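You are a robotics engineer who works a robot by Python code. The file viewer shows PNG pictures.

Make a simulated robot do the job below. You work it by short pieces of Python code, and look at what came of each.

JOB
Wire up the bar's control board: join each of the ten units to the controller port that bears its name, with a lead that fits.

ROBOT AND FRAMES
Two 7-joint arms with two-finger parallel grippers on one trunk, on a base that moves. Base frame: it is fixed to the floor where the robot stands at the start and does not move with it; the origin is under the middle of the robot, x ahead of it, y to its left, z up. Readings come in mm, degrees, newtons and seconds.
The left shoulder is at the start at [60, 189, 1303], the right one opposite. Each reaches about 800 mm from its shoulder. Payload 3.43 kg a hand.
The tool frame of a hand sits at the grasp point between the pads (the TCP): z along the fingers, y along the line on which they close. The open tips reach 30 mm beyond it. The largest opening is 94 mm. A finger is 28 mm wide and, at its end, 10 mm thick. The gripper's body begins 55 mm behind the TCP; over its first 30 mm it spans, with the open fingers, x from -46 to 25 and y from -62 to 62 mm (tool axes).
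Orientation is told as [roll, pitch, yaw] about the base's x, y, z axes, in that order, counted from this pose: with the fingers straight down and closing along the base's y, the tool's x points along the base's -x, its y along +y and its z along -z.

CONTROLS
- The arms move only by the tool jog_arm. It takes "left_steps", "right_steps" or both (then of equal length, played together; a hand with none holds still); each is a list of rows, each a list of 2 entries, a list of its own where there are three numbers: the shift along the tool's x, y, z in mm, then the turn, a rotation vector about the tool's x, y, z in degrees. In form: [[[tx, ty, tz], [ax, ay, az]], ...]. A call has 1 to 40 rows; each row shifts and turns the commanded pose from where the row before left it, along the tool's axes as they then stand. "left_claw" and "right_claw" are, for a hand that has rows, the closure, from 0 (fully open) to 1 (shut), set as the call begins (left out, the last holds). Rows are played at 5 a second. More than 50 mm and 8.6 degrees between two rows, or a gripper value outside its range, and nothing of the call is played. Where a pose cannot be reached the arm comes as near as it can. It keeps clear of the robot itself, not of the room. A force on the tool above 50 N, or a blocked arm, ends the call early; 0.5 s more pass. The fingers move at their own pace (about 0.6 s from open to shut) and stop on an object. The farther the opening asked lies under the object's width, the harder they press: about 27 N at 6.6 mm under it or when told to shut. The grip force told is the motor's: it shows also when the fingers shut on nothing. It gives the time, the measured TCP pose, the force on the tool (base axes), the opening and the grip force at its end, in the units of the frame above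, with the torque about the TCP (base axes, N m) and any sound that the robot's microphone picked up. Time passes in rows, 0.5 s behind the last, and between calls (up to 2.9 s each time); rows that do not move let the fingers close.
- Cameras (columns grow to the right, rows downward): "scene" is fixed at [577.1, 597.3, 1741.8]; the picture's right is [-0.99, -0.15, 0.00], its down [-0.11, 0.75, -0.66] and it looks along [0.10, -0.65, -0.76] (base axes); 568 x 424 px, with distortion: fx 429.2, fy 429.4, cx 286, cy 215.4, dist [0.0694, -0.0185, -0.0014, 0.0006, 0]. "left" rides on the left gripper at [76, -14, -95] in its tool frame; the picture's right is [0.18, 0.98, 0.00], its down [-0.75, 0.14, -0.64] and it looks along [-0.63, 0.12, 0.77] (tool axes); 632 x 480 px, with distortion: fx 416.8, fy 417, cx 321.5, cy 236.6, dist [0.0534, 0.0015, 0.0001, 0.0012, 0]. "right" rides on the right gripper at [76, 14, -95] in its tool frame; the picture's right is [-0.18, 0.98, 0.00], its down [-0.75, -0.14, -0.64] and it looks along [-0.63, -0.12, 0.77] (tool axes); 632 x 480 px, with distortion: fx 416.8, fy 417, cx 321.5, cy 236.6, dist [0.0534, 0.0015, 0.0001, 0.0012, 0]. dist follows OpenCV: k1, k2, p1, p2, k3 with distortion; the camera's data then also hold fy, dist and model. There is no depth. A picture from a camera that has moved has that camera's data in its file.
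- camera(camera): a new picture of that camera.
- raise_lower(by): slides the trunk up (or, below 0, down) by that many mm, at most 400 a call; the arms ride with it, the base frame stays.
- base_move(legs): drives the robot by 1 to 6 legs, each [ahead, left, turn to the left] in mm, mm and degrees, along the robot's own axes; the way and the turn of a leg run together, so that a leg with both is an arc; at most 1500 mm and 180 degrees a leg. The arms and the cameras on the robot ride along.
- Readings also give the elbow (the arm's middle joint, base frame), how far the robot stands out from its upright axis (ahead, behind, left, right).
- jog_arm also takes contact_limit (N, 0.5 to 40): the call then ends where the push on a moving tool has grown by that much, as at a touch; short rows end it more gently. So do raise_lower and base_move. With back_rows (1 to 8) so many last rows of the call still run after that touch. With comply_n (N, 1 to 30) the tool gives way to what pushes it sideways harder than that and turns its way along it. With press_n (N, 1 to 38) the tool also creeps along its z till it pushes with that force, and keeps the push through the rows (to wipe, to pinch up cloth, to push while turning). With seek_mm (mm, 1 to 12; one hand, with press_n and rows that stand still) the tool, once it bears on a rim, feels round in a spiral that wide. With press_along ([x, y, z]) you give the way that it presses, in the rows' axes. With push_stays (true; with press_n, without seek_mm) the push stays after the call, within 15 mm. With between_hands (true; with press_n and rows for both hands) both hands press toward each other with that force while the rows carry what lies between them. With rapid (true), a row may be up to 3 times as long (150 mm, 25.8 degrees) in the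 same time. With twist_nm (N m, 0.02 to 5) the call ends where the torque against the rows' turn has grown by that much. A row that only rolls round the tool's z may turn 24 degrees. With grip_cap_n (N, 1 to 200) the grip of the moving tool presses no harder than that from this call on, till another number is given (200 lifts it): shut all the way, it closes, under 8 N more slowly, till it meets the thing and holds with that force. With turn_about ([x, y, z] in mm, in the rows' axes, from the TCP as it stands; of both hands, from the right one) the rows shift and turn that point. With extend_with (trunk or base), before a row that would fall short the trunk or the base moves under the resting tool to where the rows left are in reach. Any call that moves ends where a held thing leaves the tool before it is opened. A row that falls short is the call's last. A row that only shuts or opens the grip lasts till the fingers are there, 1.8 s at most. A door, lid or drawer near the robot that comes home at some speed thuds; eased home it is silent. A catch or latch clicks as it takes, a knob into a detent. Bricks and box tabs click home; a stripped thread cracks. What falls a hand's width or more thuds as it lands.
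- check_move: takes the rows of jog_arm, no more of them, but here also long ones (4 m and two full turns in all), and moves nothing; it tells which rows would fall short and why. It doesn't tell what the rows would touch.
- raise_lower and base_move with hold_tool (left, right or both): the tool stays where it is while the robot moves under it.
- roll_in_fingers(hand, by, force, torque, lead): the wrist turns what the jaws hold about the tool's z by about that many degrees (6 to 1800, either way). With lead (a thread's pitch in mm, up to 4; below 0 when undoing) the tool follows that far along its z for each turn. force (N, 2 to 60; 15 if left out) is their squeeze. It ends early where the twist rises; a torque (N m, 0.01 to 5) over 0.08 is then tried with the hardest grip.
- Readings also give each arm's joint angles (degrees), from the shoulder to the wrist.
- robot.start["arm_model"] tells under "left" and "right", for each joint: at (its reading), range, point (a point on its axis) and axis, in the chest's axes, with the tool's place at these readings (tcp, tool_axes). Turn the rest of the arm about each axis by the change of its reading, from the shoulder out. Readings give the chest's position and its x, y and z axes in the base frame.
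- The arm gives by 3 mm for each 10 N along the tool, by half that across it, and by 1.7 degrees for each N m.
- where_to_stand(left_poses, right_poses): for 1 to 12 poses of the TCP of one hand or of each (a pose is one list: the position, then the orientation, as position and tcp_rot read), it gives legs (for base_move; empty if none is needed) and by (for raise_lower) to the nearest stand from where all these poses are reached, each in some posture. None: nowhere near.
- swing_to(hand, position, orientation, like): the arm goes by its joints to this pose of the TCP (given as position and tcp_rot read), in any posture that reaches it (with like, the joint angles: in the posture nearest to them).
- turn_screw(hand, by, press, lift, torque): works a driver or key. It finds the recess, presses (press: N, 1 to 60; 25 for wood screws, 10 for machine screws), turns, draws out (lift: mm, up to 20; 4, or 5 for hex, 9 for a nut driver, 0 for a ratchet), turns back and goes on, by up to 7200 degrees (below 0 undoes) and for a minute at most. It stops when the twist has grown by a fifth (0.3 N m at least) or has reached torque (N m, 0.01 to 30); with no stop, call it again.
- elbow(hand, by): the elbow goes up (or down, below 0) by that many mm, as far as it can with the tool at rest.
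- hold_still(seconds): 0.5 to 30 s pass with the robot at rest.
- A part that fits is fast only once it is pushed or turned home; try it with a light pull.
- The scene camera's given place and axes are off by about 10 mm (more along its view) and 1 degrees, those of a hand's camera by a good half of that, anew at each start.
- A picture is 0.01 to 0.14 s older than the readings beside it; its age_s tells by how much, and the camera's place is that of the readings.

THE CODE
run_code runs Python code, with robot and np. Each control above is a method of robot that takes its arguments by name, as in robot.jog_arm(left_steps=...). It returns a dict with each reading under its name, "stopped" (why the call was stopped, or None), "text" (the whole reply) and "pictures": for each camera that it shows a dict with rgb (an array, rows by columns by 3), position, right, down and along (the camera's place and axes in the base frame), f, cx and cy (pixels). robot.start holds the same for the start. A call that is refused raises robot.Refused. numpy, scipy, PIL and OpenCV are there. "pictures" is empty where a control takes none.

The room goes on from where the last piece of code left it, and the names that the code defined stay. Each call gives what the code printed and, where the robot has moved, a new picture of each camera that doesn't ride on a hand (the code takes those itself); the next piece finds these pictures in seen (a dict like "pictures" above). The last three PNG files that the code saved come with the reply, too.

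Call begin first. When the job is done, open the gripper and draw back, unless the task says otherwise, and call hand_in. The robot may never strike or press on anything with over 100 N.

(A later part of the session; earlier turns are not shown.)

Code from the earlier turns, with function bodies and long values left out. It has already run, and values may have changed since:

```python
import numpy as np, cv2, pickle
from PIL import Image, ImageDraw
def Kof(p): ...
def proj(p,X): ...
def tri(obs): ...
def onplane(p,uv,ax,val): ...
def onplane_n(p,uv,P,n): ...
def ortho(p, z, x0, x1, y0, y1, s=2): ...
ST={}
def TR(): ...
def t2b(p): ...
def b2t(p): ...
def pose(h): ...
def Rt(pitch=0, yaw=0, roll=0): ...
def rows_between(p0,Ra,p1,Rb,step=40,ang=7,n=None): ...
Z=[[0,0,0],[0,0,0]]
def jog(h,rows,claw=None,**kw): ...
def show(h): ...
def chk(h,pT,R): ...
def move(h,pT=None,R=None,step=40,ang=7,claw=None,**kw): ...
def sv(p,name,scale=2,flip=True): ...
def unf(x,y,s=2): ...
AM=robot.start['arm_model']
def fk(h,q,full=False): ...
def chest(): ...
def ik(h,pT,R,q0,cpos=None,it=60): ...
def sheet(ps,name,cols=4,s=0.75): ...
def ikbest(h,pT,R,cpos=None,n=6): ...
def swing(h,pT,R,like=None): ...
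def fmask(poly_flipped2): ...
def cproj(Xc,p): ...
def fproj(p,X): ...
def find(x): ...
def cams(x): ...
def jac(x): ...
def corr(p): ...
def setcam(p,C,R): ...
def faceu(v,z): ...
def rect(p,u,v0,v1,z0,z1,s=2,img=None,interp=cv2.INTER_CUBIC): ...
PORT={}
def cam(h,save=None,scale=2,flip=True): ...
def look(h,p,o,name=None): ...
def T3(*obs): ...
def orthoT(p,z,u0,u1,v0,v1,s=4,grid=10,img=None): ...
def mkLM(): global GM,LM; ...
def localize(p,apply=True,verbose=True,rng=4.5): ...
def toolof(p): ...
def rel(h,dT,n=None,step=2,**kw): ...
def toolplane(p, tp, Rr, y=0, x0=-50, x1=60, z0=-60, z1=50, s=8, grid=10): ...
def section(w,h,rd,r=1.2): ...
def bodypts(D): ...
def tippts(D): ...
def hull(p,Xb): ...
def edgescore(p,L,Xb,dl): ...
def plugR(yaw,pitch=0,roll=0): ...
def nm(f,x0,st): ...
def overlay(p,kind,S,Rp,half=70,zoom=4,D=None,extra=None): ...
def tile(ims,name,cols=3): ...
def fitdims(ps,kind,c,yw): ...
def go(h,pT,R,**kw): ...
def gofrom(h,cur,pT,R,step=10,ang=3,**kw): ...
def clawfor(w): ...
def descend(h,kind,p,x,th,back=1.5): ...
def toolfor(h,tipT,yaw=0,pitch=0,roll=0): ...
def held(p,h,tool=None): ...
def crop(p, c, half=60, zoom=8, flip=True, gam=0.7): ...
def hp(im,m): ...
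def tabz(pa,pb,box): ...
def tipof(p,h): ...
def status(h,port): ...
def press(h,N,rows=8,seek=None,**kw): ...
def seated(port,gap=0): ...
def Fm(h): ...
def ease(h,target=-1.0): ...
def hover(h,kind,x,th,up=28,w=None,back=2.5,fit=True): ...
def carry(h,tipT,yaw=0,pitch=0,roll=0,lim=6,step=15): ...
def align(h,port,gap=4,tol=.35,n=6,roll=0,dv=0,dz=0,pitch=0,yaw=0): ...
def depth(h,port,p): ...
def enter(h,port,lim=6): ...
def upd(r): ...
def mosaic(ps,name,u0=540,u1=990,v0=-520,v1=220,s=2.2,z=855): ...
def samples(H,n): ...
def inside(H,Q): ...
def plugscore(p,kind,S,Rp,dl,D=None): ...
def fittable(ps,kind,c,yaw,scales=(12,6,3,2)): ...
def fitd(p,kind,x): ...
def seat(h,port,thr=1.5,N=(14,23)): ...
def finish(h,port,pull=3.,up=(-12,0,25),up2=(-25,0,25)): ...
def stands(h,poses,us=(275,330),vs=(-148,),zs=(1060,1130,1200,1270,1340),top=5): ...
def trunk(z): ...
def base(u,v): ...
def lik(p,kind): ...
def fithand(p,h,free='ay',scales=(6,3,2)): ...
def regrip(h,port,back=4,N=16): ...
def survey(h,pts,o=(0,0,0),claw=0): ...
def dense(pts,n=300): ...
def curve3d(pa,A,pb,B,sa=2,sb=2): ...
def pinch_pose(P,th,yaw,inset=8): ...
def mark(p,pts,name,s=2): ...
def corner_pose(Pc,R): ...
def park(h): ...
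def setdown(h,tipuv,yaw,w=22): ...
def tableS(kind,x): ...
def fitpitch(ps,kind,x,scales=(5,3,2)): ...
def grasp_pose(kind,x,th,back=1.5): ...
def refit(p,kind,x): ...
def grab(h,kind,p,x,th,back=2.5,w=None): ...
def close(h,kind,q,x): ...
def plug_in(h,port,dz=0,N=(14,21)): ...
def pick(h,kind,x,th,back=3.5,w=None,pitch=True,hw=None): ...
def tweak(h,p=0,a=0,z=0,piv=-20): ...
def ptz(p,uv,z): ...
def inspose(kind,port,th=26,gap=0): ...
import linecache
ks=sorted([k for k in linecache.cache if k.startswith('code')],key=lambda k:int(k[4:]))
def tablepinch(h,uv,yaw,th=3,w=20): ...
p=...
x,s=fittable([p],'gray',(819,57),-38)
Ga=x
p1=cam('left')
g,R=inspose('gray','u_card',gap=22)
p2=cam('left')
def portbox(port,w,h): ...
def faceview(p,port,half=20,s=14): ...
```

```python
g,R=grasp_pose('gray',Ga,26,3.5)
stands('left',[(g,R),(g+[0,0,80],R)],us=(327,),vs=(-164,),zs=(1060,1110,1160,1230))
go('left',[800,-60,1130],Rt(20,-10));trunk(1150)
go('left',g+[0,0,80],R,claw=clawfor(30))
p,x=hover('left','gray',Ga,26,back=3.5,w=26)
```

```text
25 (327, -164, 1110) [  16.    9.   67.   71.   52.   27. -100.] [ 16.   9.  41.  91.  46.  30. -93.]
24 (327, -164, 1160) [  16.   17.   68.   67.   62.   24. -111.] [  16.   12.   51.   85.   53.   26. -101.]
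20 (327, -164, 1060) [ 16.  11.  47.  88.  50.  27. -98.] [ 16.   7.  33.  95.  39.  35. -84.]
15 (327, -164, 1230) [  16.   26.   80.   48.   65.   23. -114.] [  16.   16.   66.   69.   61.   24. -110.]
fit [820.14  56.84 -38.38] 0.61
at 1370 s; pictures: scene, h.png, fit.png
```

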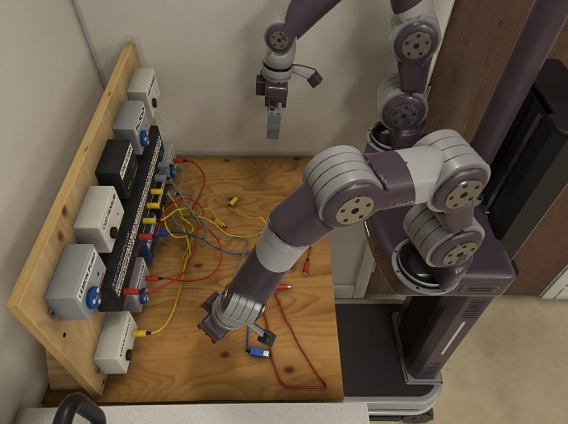

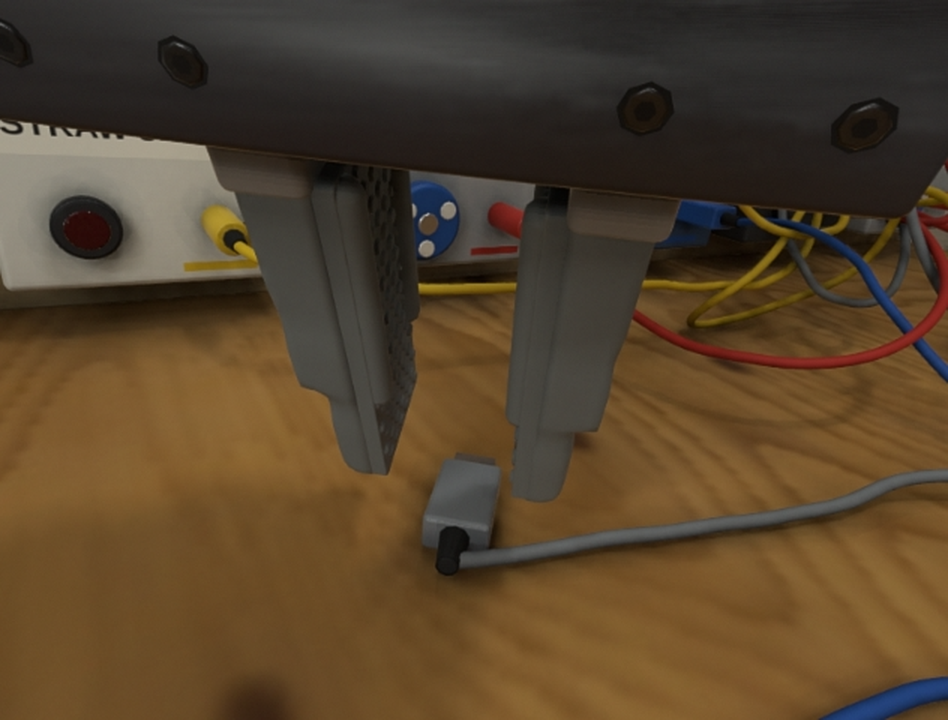

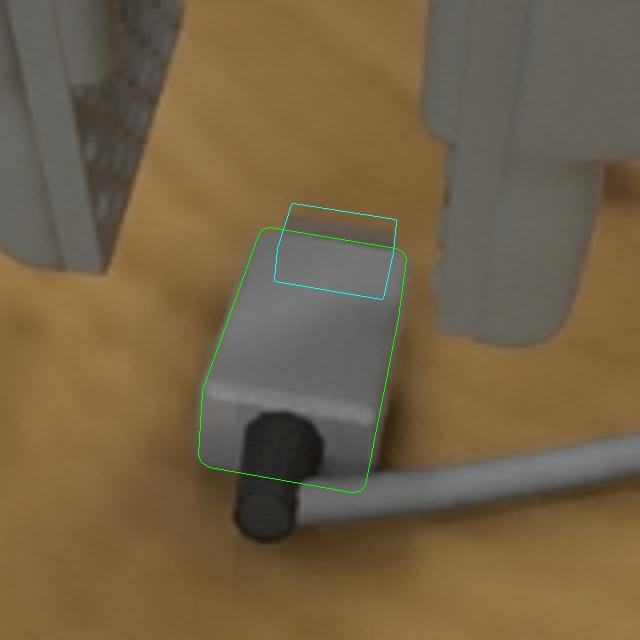

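```python
q,x,dz=grab('left','gray',p,x,26,back=-3,w=22)
ax=np.array([np.cos(np.radians(x[2])),np.sin(np.radians(x[2])),0])
rel('left',[0,0,.8],n=1);r=rel('left',-6.5*ax,step=1.5,contact_limit=4);q=cam('left');localize(q,verbose=False)
x1,s=refit(q,'gray',x);print(x1,s,b2t(toolof(q)[0]),grasp_pose('gray',x1,26,3.5)[0]);sv(q,'h.png',1.5);overlay(q,'gray',*tableS('gray',x1),half=70,zoom=5).save('fit.png')
```

```text
fit2 [821.82  56.42 -38.28] 0.58
 touch True [813.89  56.95 881.63] want [813.29  59.72 882.9 ] read z 882.4
[821.42  57.4  -37.99] 0.5537761519538404 [808.85  62.24 883.62] [809.41  66.78 882.9 ]
at 1378 s; pictures: scene, h.png, fit.png
```

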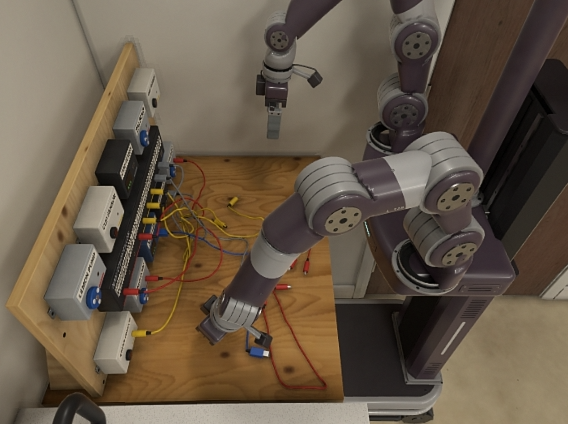

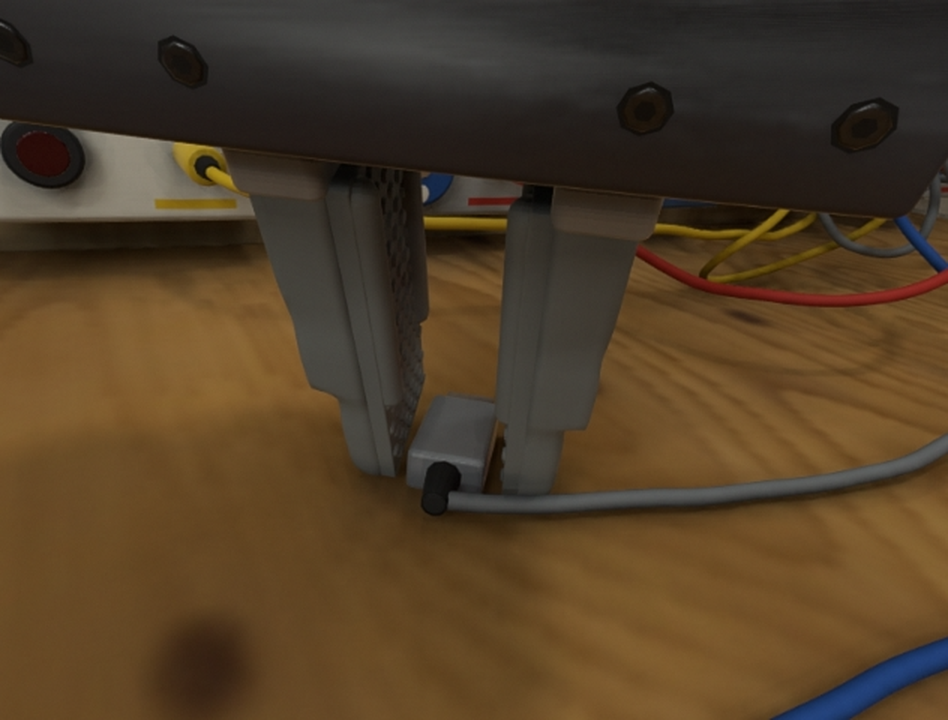

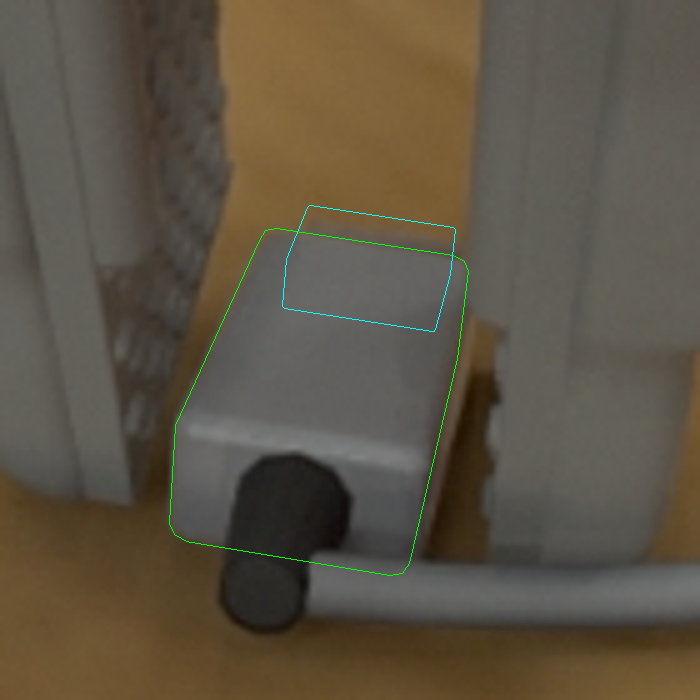

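```python
rel('left',-2*ax,step=1);r=rel('left',[0,0,-5],step=.8,contact_limit=2.5);q=cam('left');localize(q,verbose=False);print(b2t(toolof(q)[0]))
q3=close('left','gray',q,x1);sv(q3,'h.png',1.5)
```

```text
STOPPED: stopped in row 4 (left hand): the force on the tool changed by as much as was asked; the commanded pose now lies on the row's line, as far along as the tool got
[806.21  64.66 883.22]
 at touch [816.83  60.74 -37.35] 0.56 dz -0.9 S [-10.26   3.91  35.55] pitch fit (array([816.68,  60.83, -37.27,   0.37]), 0.56)
 width 16.0 27.2 theta 25.9 corner ahead of shoulder 0.9
 F [ 0.17 -0.84  0.  ] 16.0 in hand ({'a': np.float64(-0.26), 'y': np.float64(0.31), 'p': np.float64(0.49)}, 0.35)
at 1382 s; pictures: scene, fit.png, h.png
```

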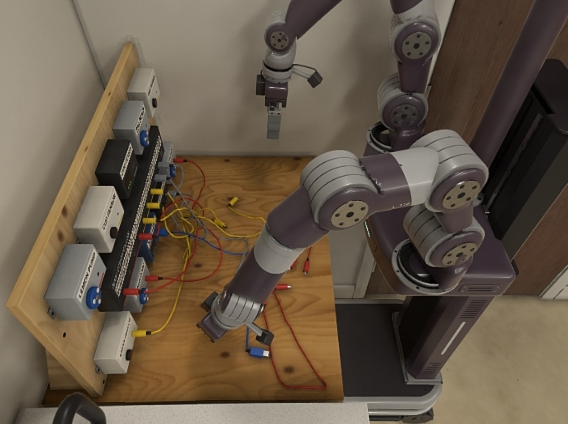

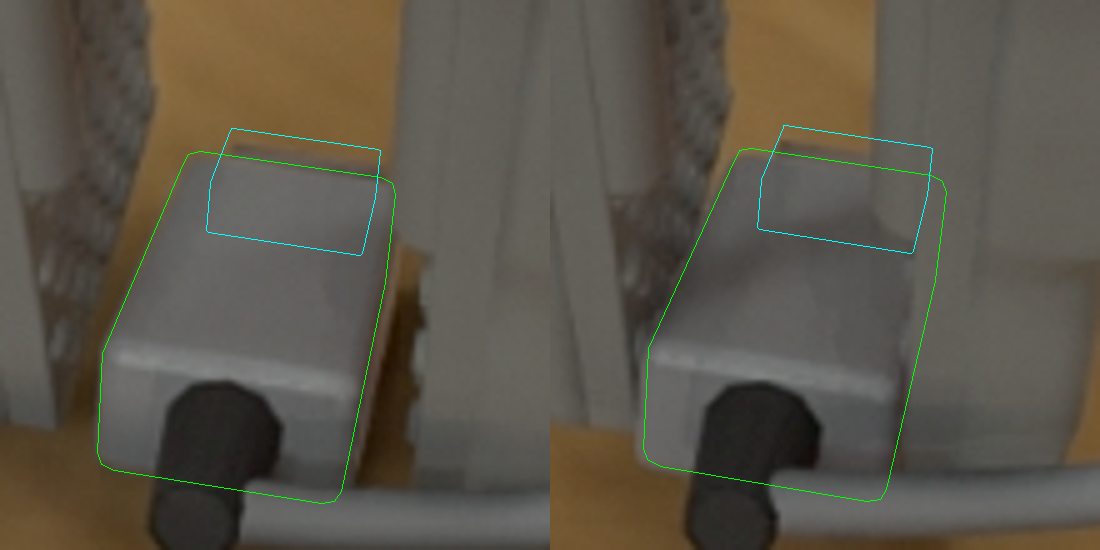

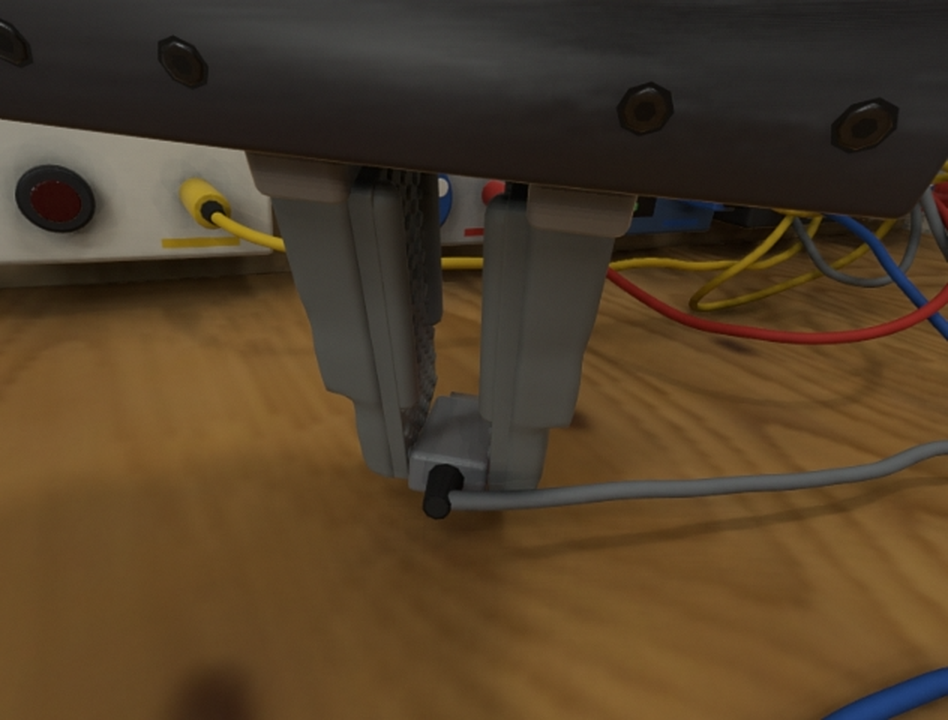

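```python
carry('left',[830,0,930],-10,lim=3)
carry('left',[830,-90,960],0,lim=3)
r=upd(robot.raise_lower(by=130,contact_limit=3));print(r['stopped']);show('left')
carry('left',[880,-174,1120],0,lim=3)
p=cam('left');sv(p,'h.png',1.5)
```

```text
carried F [ 0.06  0.4  -0.1 ] w 16.0 j [-1.2, 8.1, 46.6, 99.3, 79.8, 3.3, -87.5]
 carried F [ 0.38 -0.16 -1.1 ] w 15.9 j [-19.7, 22.0, 18.2, 114.0, 97.2, -8.3, -79.2]
None
left T [ 795.2   -93.25 1116.5 ] rpyT [ -0.4 -26.    0.1] F [0.01 0.71 0.2 ] w 15.9 g 27.1 j [-19.7, 22.1, 17.5, 114.3, 99.4, -8.4, -81.4] t 1399.1
 carried F [-0.15  0.33 -1.3 ] w 15.9 j [-28.3, 40.3, -7.5, 107.0, 143.7, -20.9, -119.5]
at 1404 s; pictures: scene, h.png
```

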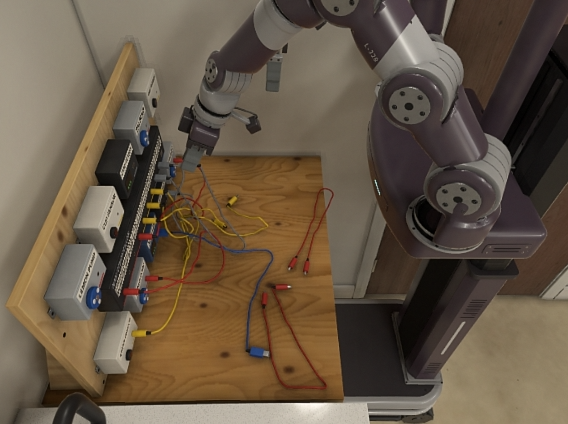

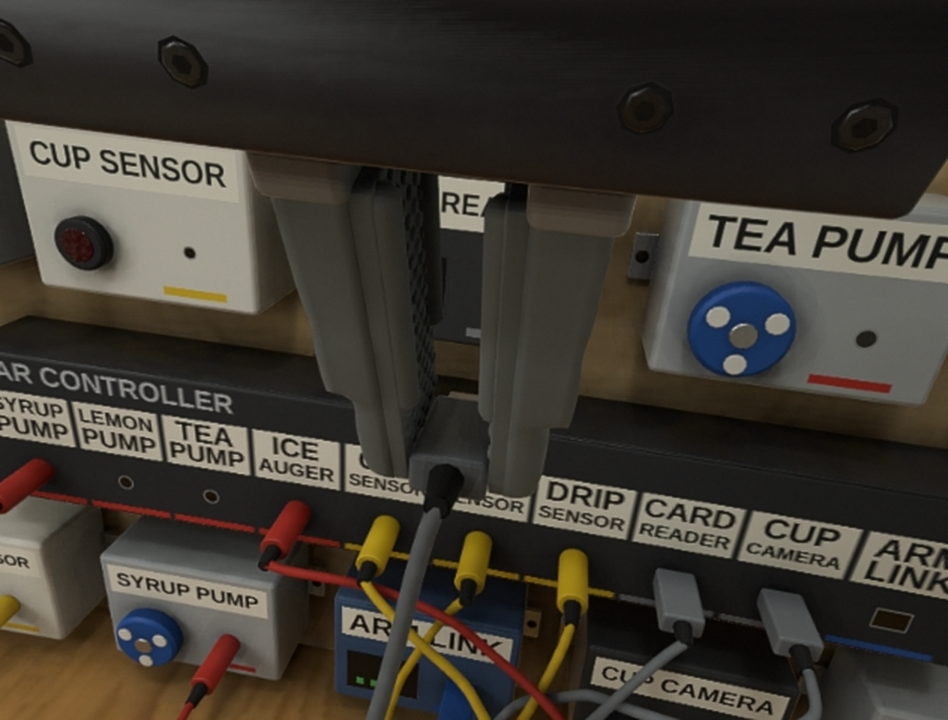

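```python
print(AM['left']['range'])
for gap in (16,0,-14):
    g,R=toolfor('left',PORT['u_card']-[gap,0,0],0,0,0);print(gap,chk('left',g,R));print(ik('left',g,R,ST['left_joint angles'],None))
```

```text
[[-129.0, 129.0], [-18.0, 155.0], [-26.0, 95.0], [2.0, 147.0], [-164.0, 164.0], [-115.0, 55.0], [-172.0, 172.0]]
16 every row is in reach
(array([ -24.01,   52.67,  -12.01,   88.44,  158.09,  -28.74, -138.5 ]), np.float64(4.1611641589161524e-05))
0 every row is in reach
(array([ -23.26,   55.6 ,  -12.97,   83.75,  160.26,  -31.06, -141.54]), np.float64(0.0002303243138522123))
-14 every row is in reach
(array([ -22.64,   58.34,  -13.85,   79.34,  161.99,  -33.31, -144.  ]), np.float64(0.00047297632914028036))
at 1404 s; pictures: scene
```

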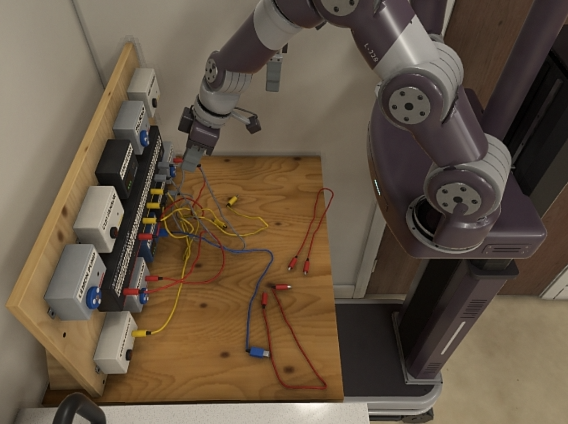

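```python
ok=plug_in('left','u_card',N=(12,));print(ok);show('left')
```

```text
carried F [ 0.78 -0.83 -0.5 ] w 15.9 j [-24.0, 51.7, -10.7, 88.8, 157.3, -28.1, -137.8]
 tip err [-11.87  -0.33  -3.06] ypr [ 0.03 -0.07  0.22] n 134
 tip err [0.36 0.03 0.43] ypr [ 0.04 -0.08 -0.24] n 86
 in hand {'a': np.float64(-0.99), 'y': np.float64(-0.01), 'p': np.float64(-3.79)} 0.29 [-23.2, 53.5, -11.5, 85.3, 160.2, -30.0, -141.4]
 tip-port [3.44 0.11 0.06] ypr [-0.   -0.1  -0.21] n 89 F [-1.06 -0.95  0.2 ] w 15.9
 press 12 []
 tip-port [4.97 0.13 0.02] ypr [ 0.04 -0.66 -0.07] n 85 F [-9.8   0.13  1.5 ] w 15.9
 torque [0.01, 0.25, 0.02]
False
left T [ 941.8  -174.48 1148.5 ] rpyT [ -0.1 -25.3   0. ] F [-9.8   0.13  1.5 ] w 15.9 g 27.3 j [-22.7, 56.0, -12.0, 80.9, 162.3, -32.8, -144.0] t 1413.8
at 1414 s; pictures: scene, h.png, seat.png
```

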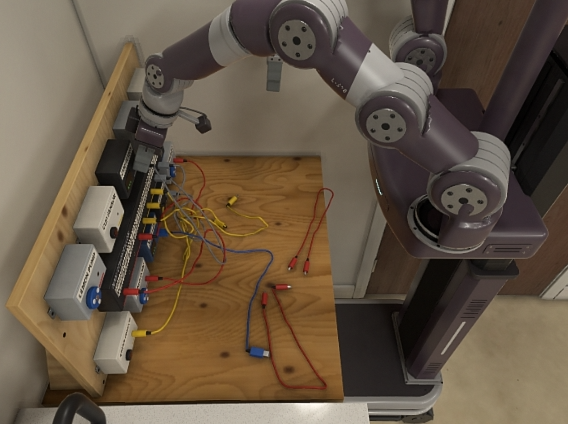

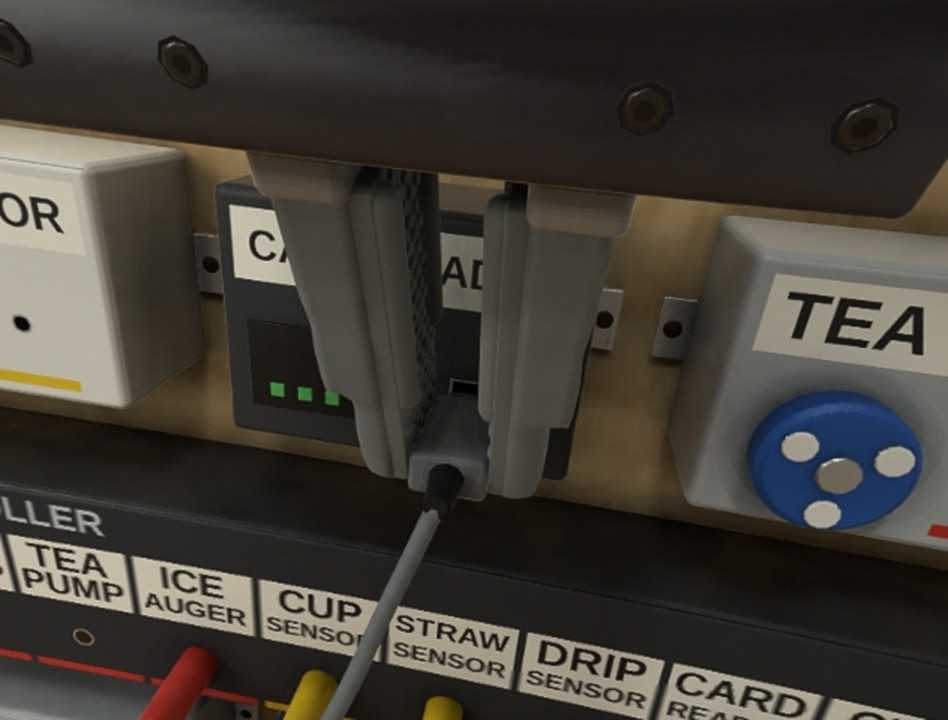

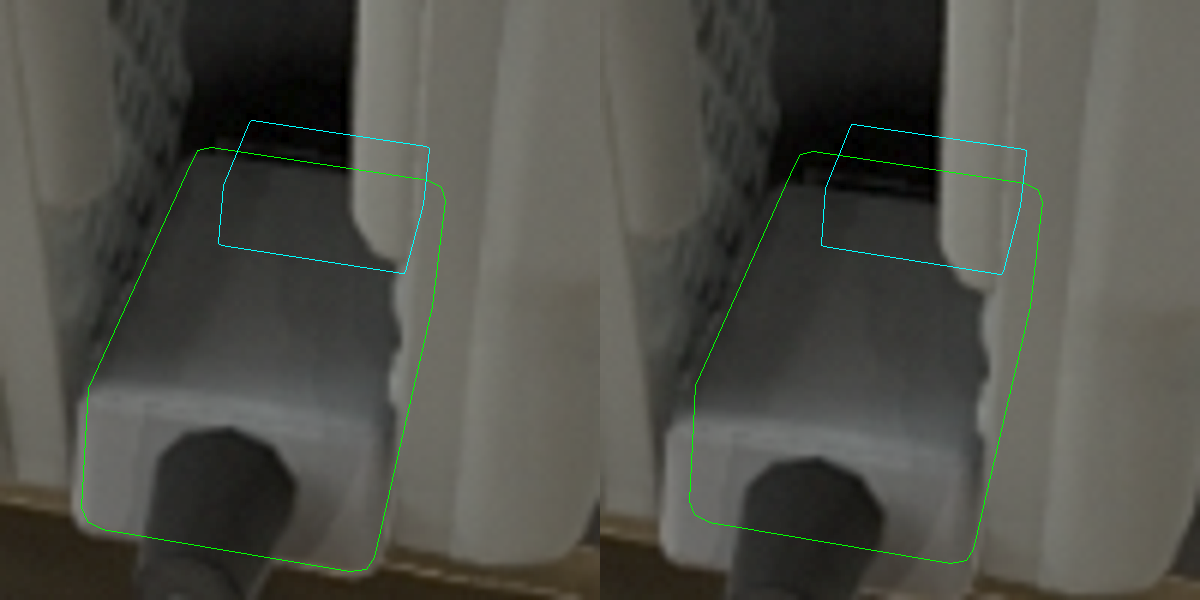

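```python
press('left',17,9);p=status('left','u_card');show('left')
tile([overlay(p,'gray',*held(p,'left'),half=50,zoom=6),overlay(p,'gray',*seated('u_card'),half=50,zoom=6)],'seat.png')
```

```text
[sound] 1415.8 heard: snap
 press 17 ['heard: snap']
 tip-port [ 8.34  0.13 -0.03] ypr [-0.1  -0.91 -0.02] n 81 F [-16.27   0.86   0.5 ] w 15.9
left T [ 944.35 -174.38 1148.6 ] rpyT [ -0.1 -25.1  -0.3] F [-16.27   0.86   0.5 ] w 15.9 g 26.9 j [-22.4, 57.1, -12.3, 79.1, 163.3, -33.9, -145.4] t 1415.8
at 1416 s; pictures: scene, seat.png
```

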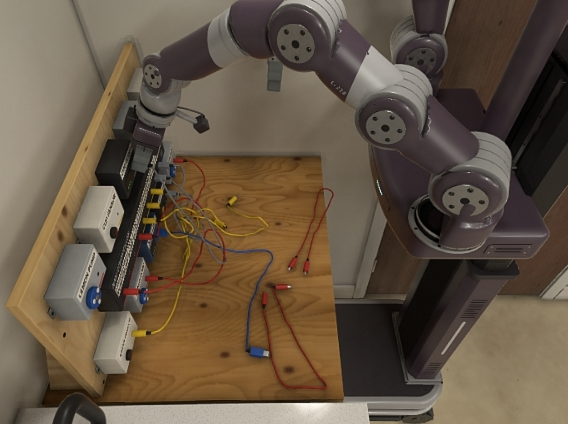

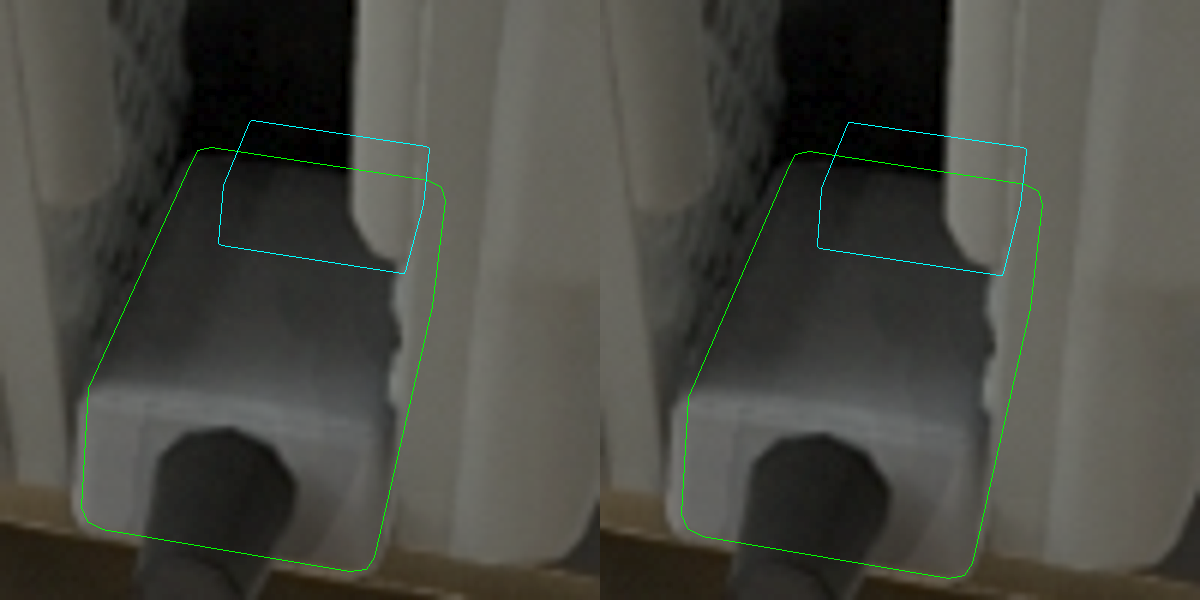

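```python
p=regrip('left','u_card',N=18);show('left')
p=finish('left','u_card')
```

```text
tip-port [8.23 0.12 0.07] ypr [ 0.32 -0.04 -0.35] n 72 F [-1.28  2.13 -0.4 ] w 15.9
 moved back 28.0
 press 18 []
 tip-port [ 9.42  0.15 -0.04] ypr [ 0.32 -1.14 -0.18] n 84 F [-17.41  -0.58   0.5 ] w 16.0
 further 1.19
left T [ 942.59 -175.92 1148.  ] rpyT [ -0.2 -24.6   0.3] F [-17.41  -0.58   0.5 ] w 16.0 g 27.1 j [-22.4, 56.9, -12.0, 79.2, 163.6, -34.1, -145.2] t 1424.0
 tip-port [9.43 0.15 0.07] ypr [ 0.15 -0.14 -0.54] n 82 F [-3.91  0.22 -0.6 ] w 16.0
 tip-port [9.3  0.16 0.17] ypr [ 0.14  0.16 -0.6 ] n 70 F [ 4.69 -0.44 -0.5 ] w 16.0
 tip-port [9.36 0.18 0.06] ypr [ 0.17 -0.22 -0.52] n 80 F [-4.87 -0.04  0.5 ] w 16.0
at 1437 s; pictures: scene, h.png, fit.png
```

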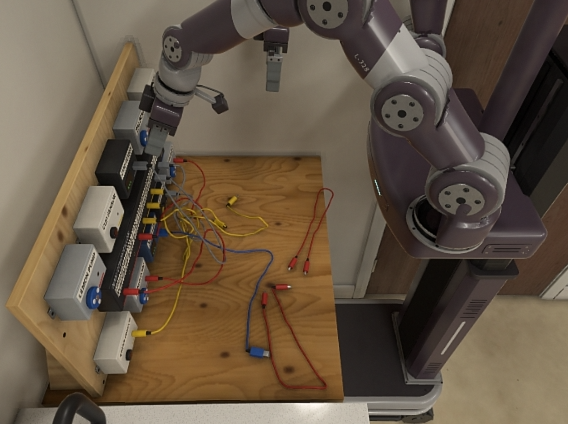

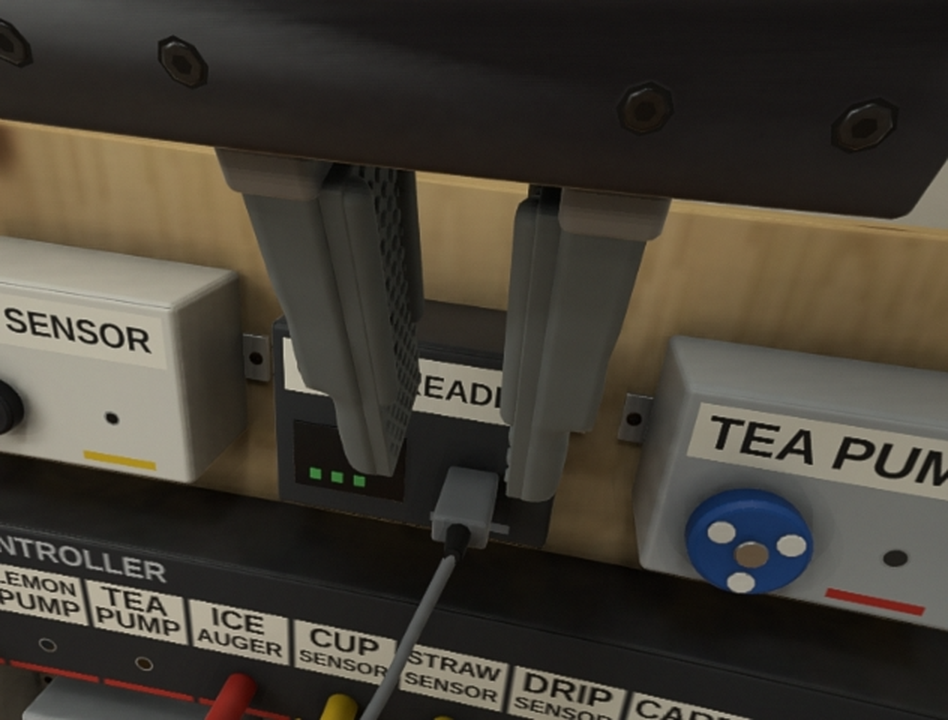

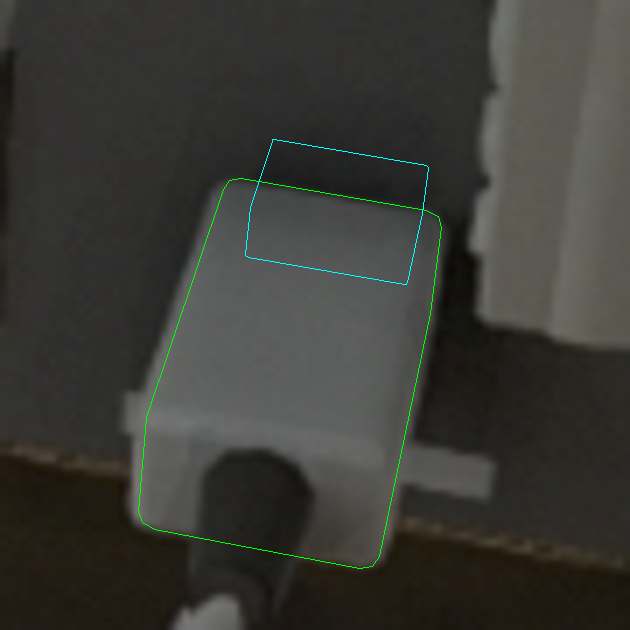

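```python
go('left',[780,-100,1200],Rt(20));go('left',[700,20,1200],Rt(8));show('left')
swing('left',[700,20,1200],Rt(0));show('left')
hits=[k for k in ks if any("'u_ice'" in l for l in linecache.cache[k][2])];print(hits)
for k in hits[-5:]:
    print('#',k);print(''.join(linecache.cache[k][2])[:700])
for h in ('left','right'):
    print(h);stands(h,[inspose('yel','u_drip'),inspose('yel','u_drip',gap=40)],us=(327,),vs=(-164,-110),zs=(1160,1230,1290,1340,1400))
print([k for k in ST])
```

```text
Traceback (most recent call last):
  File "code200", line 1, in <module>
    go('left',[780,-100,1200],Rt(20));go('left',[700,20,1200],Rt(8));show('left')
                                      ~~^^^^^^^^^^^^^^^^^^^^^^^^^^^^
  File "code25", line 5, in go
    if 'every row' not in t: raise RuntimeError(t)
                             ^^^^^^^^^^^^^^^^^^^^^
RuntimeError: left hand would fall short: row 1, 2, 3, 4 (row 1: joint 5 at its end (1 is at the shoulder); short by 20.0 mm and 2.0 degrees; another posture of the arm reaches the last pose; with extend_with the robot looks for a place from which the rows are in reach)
at 1439 s; pictures: scene
```

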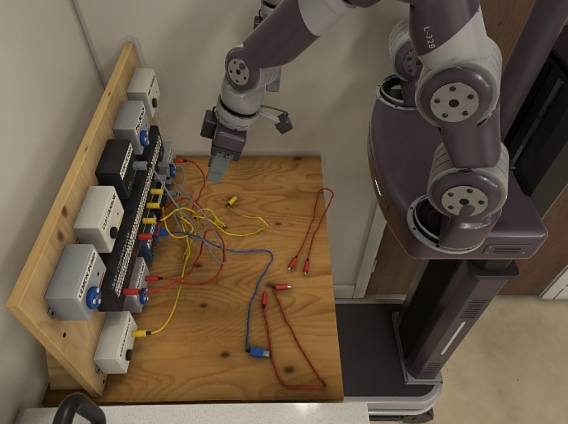

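```python
swing('left',[740,-60,1200],Rt(5));show('left')
hits=[k for k in ks if any("'u_ice'" in l for l in linecache.cache[k][2])];print(hits)
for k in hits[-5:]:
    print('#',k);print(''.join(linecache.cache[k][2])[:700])
for h in ('left','right'):
    print(h);stands(h,[inspose('yel','u_drip'),inspose('yel','u_drip',gap=40)],us=(327,),vs=(-164,-110),zs=(1160,1230,1290,1340,1400))
print([k for k in ST])
```

```text
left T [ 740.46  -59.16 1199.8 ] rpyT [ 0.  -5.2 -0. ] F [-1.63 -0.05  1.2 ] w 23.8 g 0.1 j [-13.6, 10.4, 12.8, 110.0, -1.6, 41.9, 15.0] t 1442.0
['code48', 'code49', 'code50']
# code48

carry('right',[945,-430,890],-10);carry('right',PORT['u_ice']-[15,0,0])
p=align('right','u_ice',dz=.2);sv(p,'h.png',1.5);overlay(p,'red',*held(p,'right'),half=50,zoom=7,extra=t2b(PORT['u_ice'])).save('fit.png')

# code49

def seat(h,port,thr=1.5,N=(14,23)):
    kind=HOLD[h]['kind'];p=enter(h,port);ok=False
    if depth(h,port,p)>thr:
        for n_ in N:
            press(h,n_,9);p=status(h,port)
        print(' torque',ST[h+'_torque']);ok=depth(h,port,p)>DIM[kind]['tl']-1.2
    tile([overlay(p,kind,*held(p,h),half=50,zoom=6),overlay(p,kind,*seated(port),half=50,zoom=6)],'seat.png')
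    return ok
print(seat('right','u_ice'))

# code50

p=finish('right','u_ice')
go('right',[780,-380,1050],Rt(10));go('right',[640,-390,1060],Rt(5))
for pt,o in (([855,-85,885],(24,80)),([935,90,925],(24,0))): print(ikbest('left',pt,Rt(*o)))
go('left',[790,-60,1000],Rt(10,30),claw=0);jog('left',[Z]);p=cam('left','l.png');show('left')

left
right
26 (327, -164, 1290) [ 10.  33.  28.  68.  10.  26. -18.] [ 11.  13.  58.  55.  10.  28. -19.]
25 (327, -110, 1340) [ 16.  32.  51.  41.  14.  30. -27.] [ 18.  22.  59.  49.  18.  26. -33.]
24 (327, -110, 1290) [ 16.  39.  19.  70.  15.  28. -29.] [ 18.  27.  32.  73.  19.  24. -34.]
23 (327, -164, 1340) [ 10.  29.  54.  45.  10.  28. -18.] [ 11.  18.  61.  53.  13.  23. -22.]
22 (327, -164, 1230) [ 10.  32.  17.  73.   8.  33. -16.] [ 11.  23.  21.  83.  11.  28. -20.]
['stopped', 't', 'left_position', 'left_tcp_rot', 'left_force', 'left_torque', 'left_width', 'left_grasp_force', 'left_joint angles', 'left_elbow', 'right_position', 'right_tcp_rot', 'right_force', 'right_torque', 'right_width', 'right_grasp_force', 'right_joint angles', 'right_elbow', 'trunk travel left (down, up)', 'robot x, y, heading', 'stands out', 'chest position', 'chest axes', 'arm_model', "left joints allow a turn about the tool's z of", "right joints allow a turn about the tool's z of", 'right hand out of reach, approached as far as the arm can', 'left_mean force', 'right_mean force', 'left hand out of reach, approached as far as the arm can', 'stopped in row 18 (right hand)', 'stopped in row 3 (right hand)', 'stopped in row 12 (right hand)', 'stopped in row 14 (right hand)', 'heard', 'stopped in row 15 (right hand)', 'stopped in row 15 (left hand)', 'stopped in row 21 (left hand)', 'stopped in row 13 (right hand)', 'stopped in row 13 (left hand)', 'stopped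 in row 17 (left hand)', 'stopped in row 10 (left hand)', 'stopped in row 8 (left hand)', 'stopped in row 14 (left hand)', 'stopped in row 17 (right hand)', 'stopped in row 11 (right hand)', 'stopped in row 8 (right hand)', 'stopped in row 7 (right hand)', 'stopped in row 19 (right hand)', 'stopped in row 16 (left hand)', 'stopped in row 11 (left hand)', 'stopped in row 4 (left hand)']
at 1442 s; pictures: scene
```

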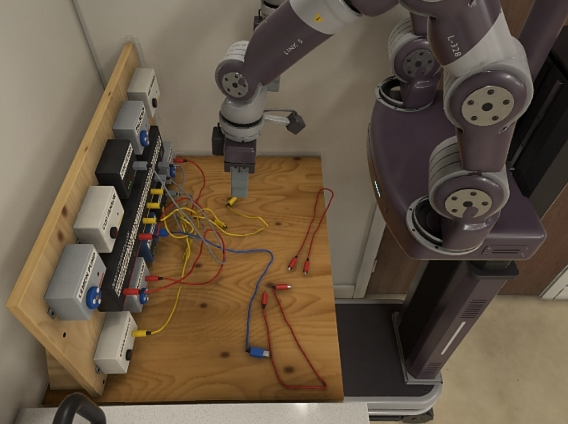

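```python
go('left',[680,100,1200],Rt(5,15));trunk(1190);park('left')
go('right',[745,-290,1040],Rt(0,0),claw=0);jog('right',[Z]);p=cam('right');localize(p);sv(p,'h.png',1.7);mosaic([p],'o.png',680,990,-480,-120,3);show('right')
```

```text
loc n 19 d [ 0.11  0.49  1.06 -0.08 -0.01 -0.13] res 0.05
right T [ 747.19 -287.73 1036.4 ] rpyT [-0.1 -0.2 -0.1] F [-0.52 -0.73  0.3 ] w 94.1 g 0.1 j [-10.6, 30.1, -1.4, 117.6, 0.0, 33.5, 10.4] t 1448.3
at 1448 s; pictures: scene, h.png, o.png
```

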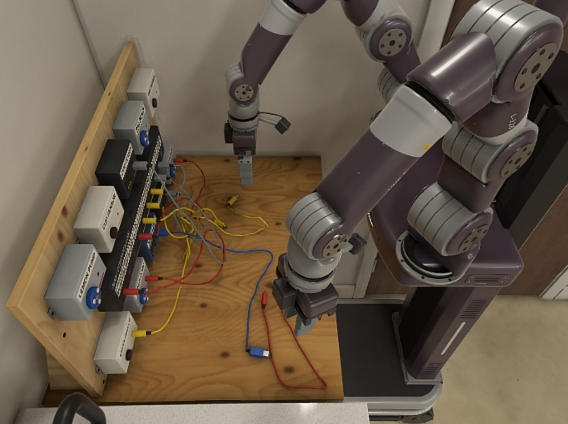

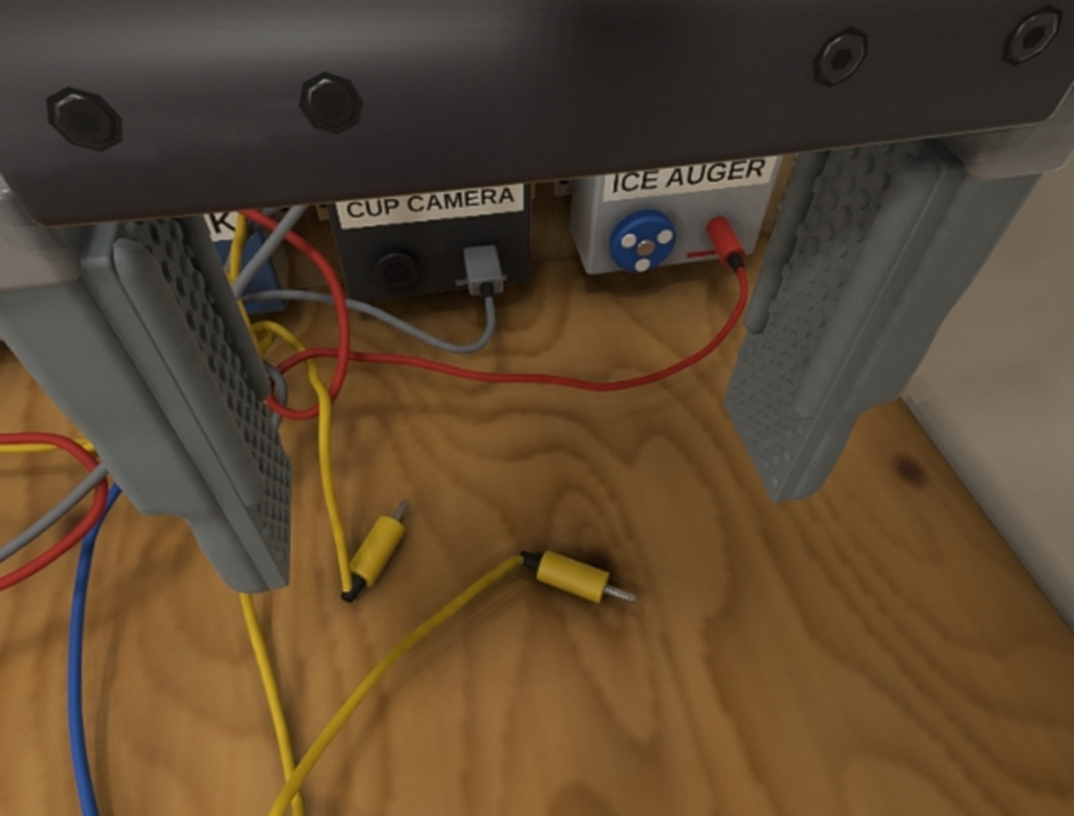

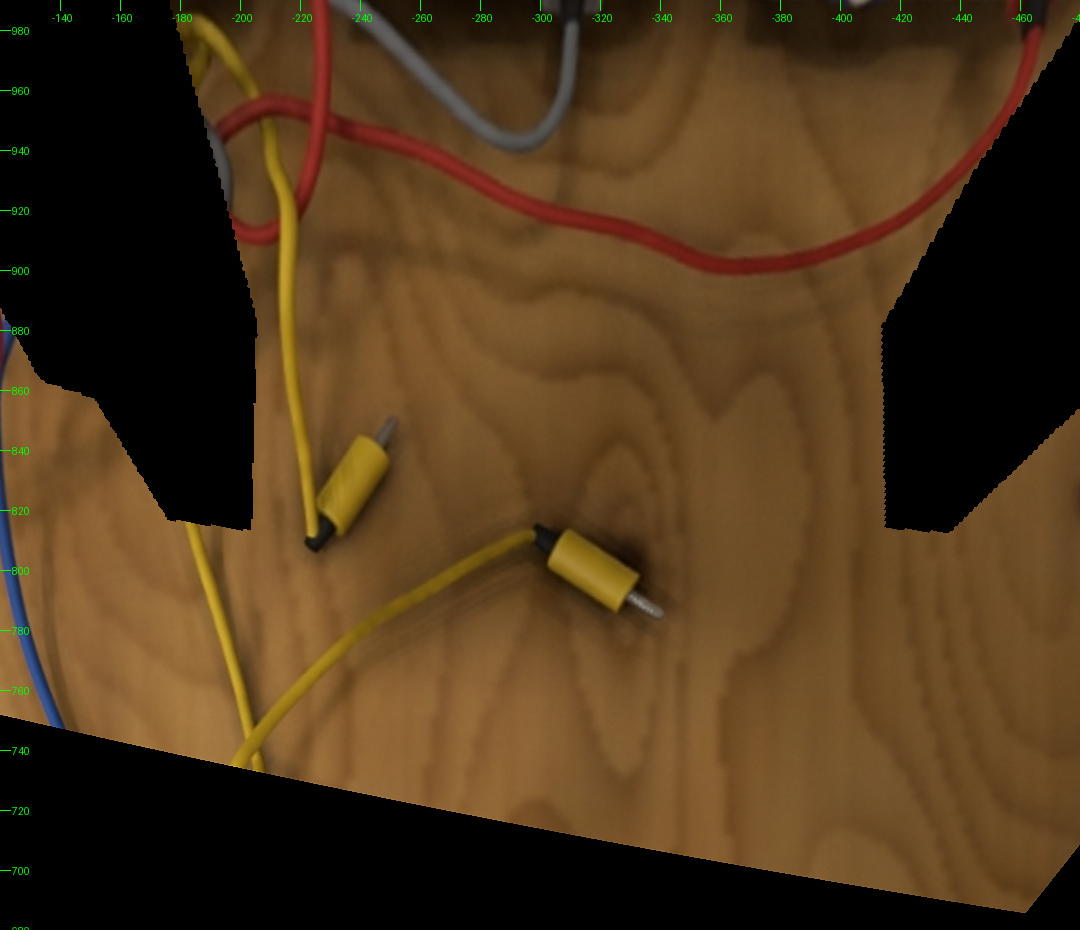

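```python
x,s=fittable([p],'yel',(798,-317),-124);print(x,s);YR=x
go('right',[780,-320,1020],Rt(0,-60));go('right',[790,-322,985],Rt(0,x[2]));show('right')
q=tablepinch('right',x[:2],x[2],0,23)
```

```text
[ 799.46 -317.08 -123.08] 0.5003631711006165
right T [ 790.51 -324.25  984.7 ] rpyT [  -0.4   -0.1 -123.3] F [-0.08  0.11 -0.1 ] w 94.1 g 0.1 j [-4.5, 40.4, 2.5, 106.0, 0.3, 31.3, 127.3] t 1452.9
touch True [ 797.78 -315.7   880.2 ] [ 798.79 -316.64  879.8 ] [-5.5, 54.3, 7.2, 97.8, -0.2, 20.5, 128.2]
at 1461 s; pictures: scene, a.png, h.png
```

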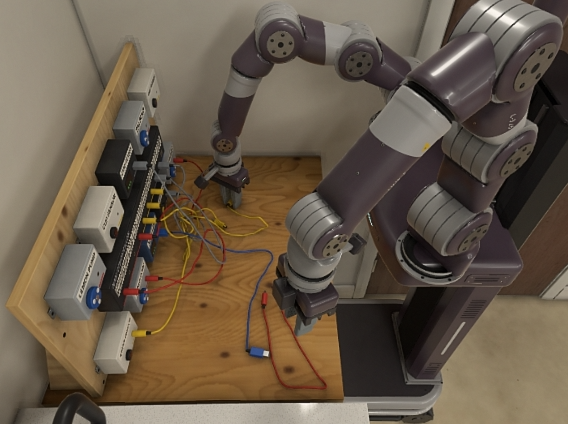

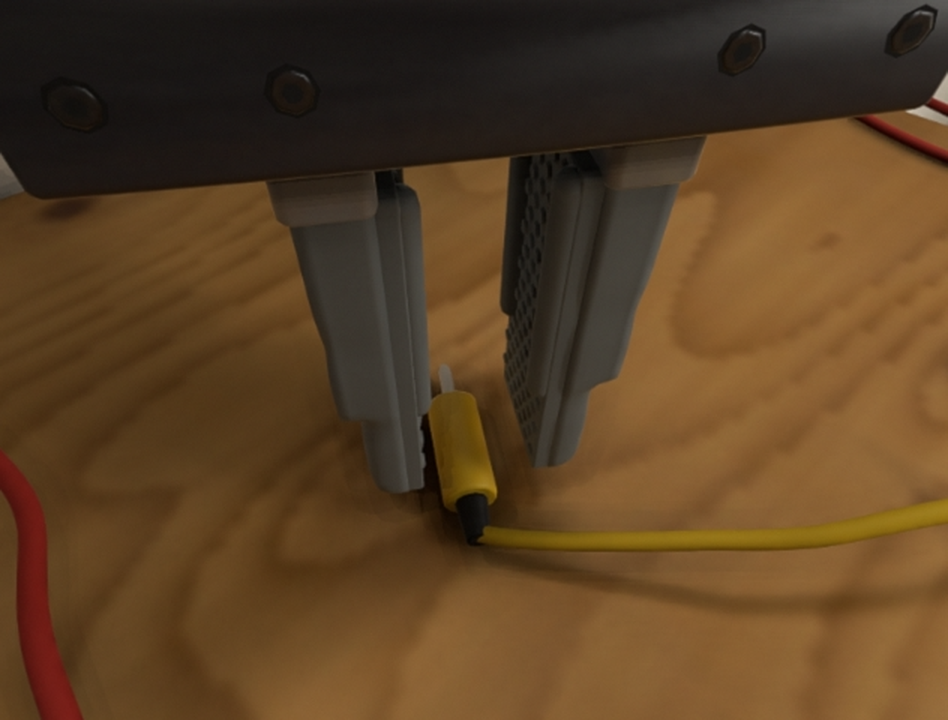

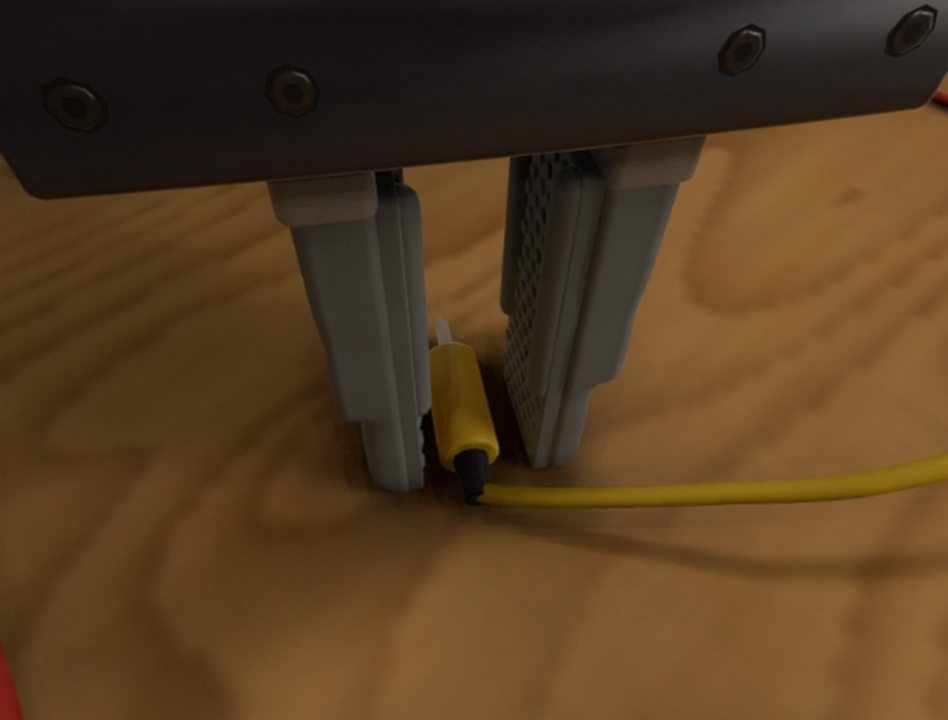

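```python
def turnplug(h,uv,yaw,th=0,w=22,lift=10):
    jog(h,[Z]*4,claw=1);print('w',ST[h+'_width'])
    if ST[h+'_width']<9: print('missed');return
    rel(h,[0,0,lift],step=5);z=b2t(pose(h)[0])[2]
    go(h,[uv[0],uv[1],z],Rt(th,yaw),step=8,ang=5,contact_limit=4)
    rel(h,[0,0,-lift-5],step=.9,contact_limit=3);jog(h,[Z]*3,claw=clawfor(w));q=cam(h);sv(q,'a.png',1.3);rel(h,[0,0,30],step=6)
turnplug('right',(800,-345),-15)
go('right',[775,-340,950],Rt(15,-10),claw=clawfor(35));jog('right',[Z]);p=cam('right');sv(p,'h.png',1.5)
x,s=fittable([p],'yel',(800,-345),-15);print(x,s,fitpitch([p],'yel',np.r_[x,1]))
```

```text
w 11.5
STOPPED: stopped in row 15 (right hand): the force on the tool changed by as much as was asked; the commanded pose now lies on the row's line, as far along as the tool got
[ 813.45 -337.09  -61.45] 0.6266318444061718 (array([ 813.37, -337.13,  -61.69,   -0.56]), 0.63)
at 1475 s; pictures: scene, a.png, h.png
```

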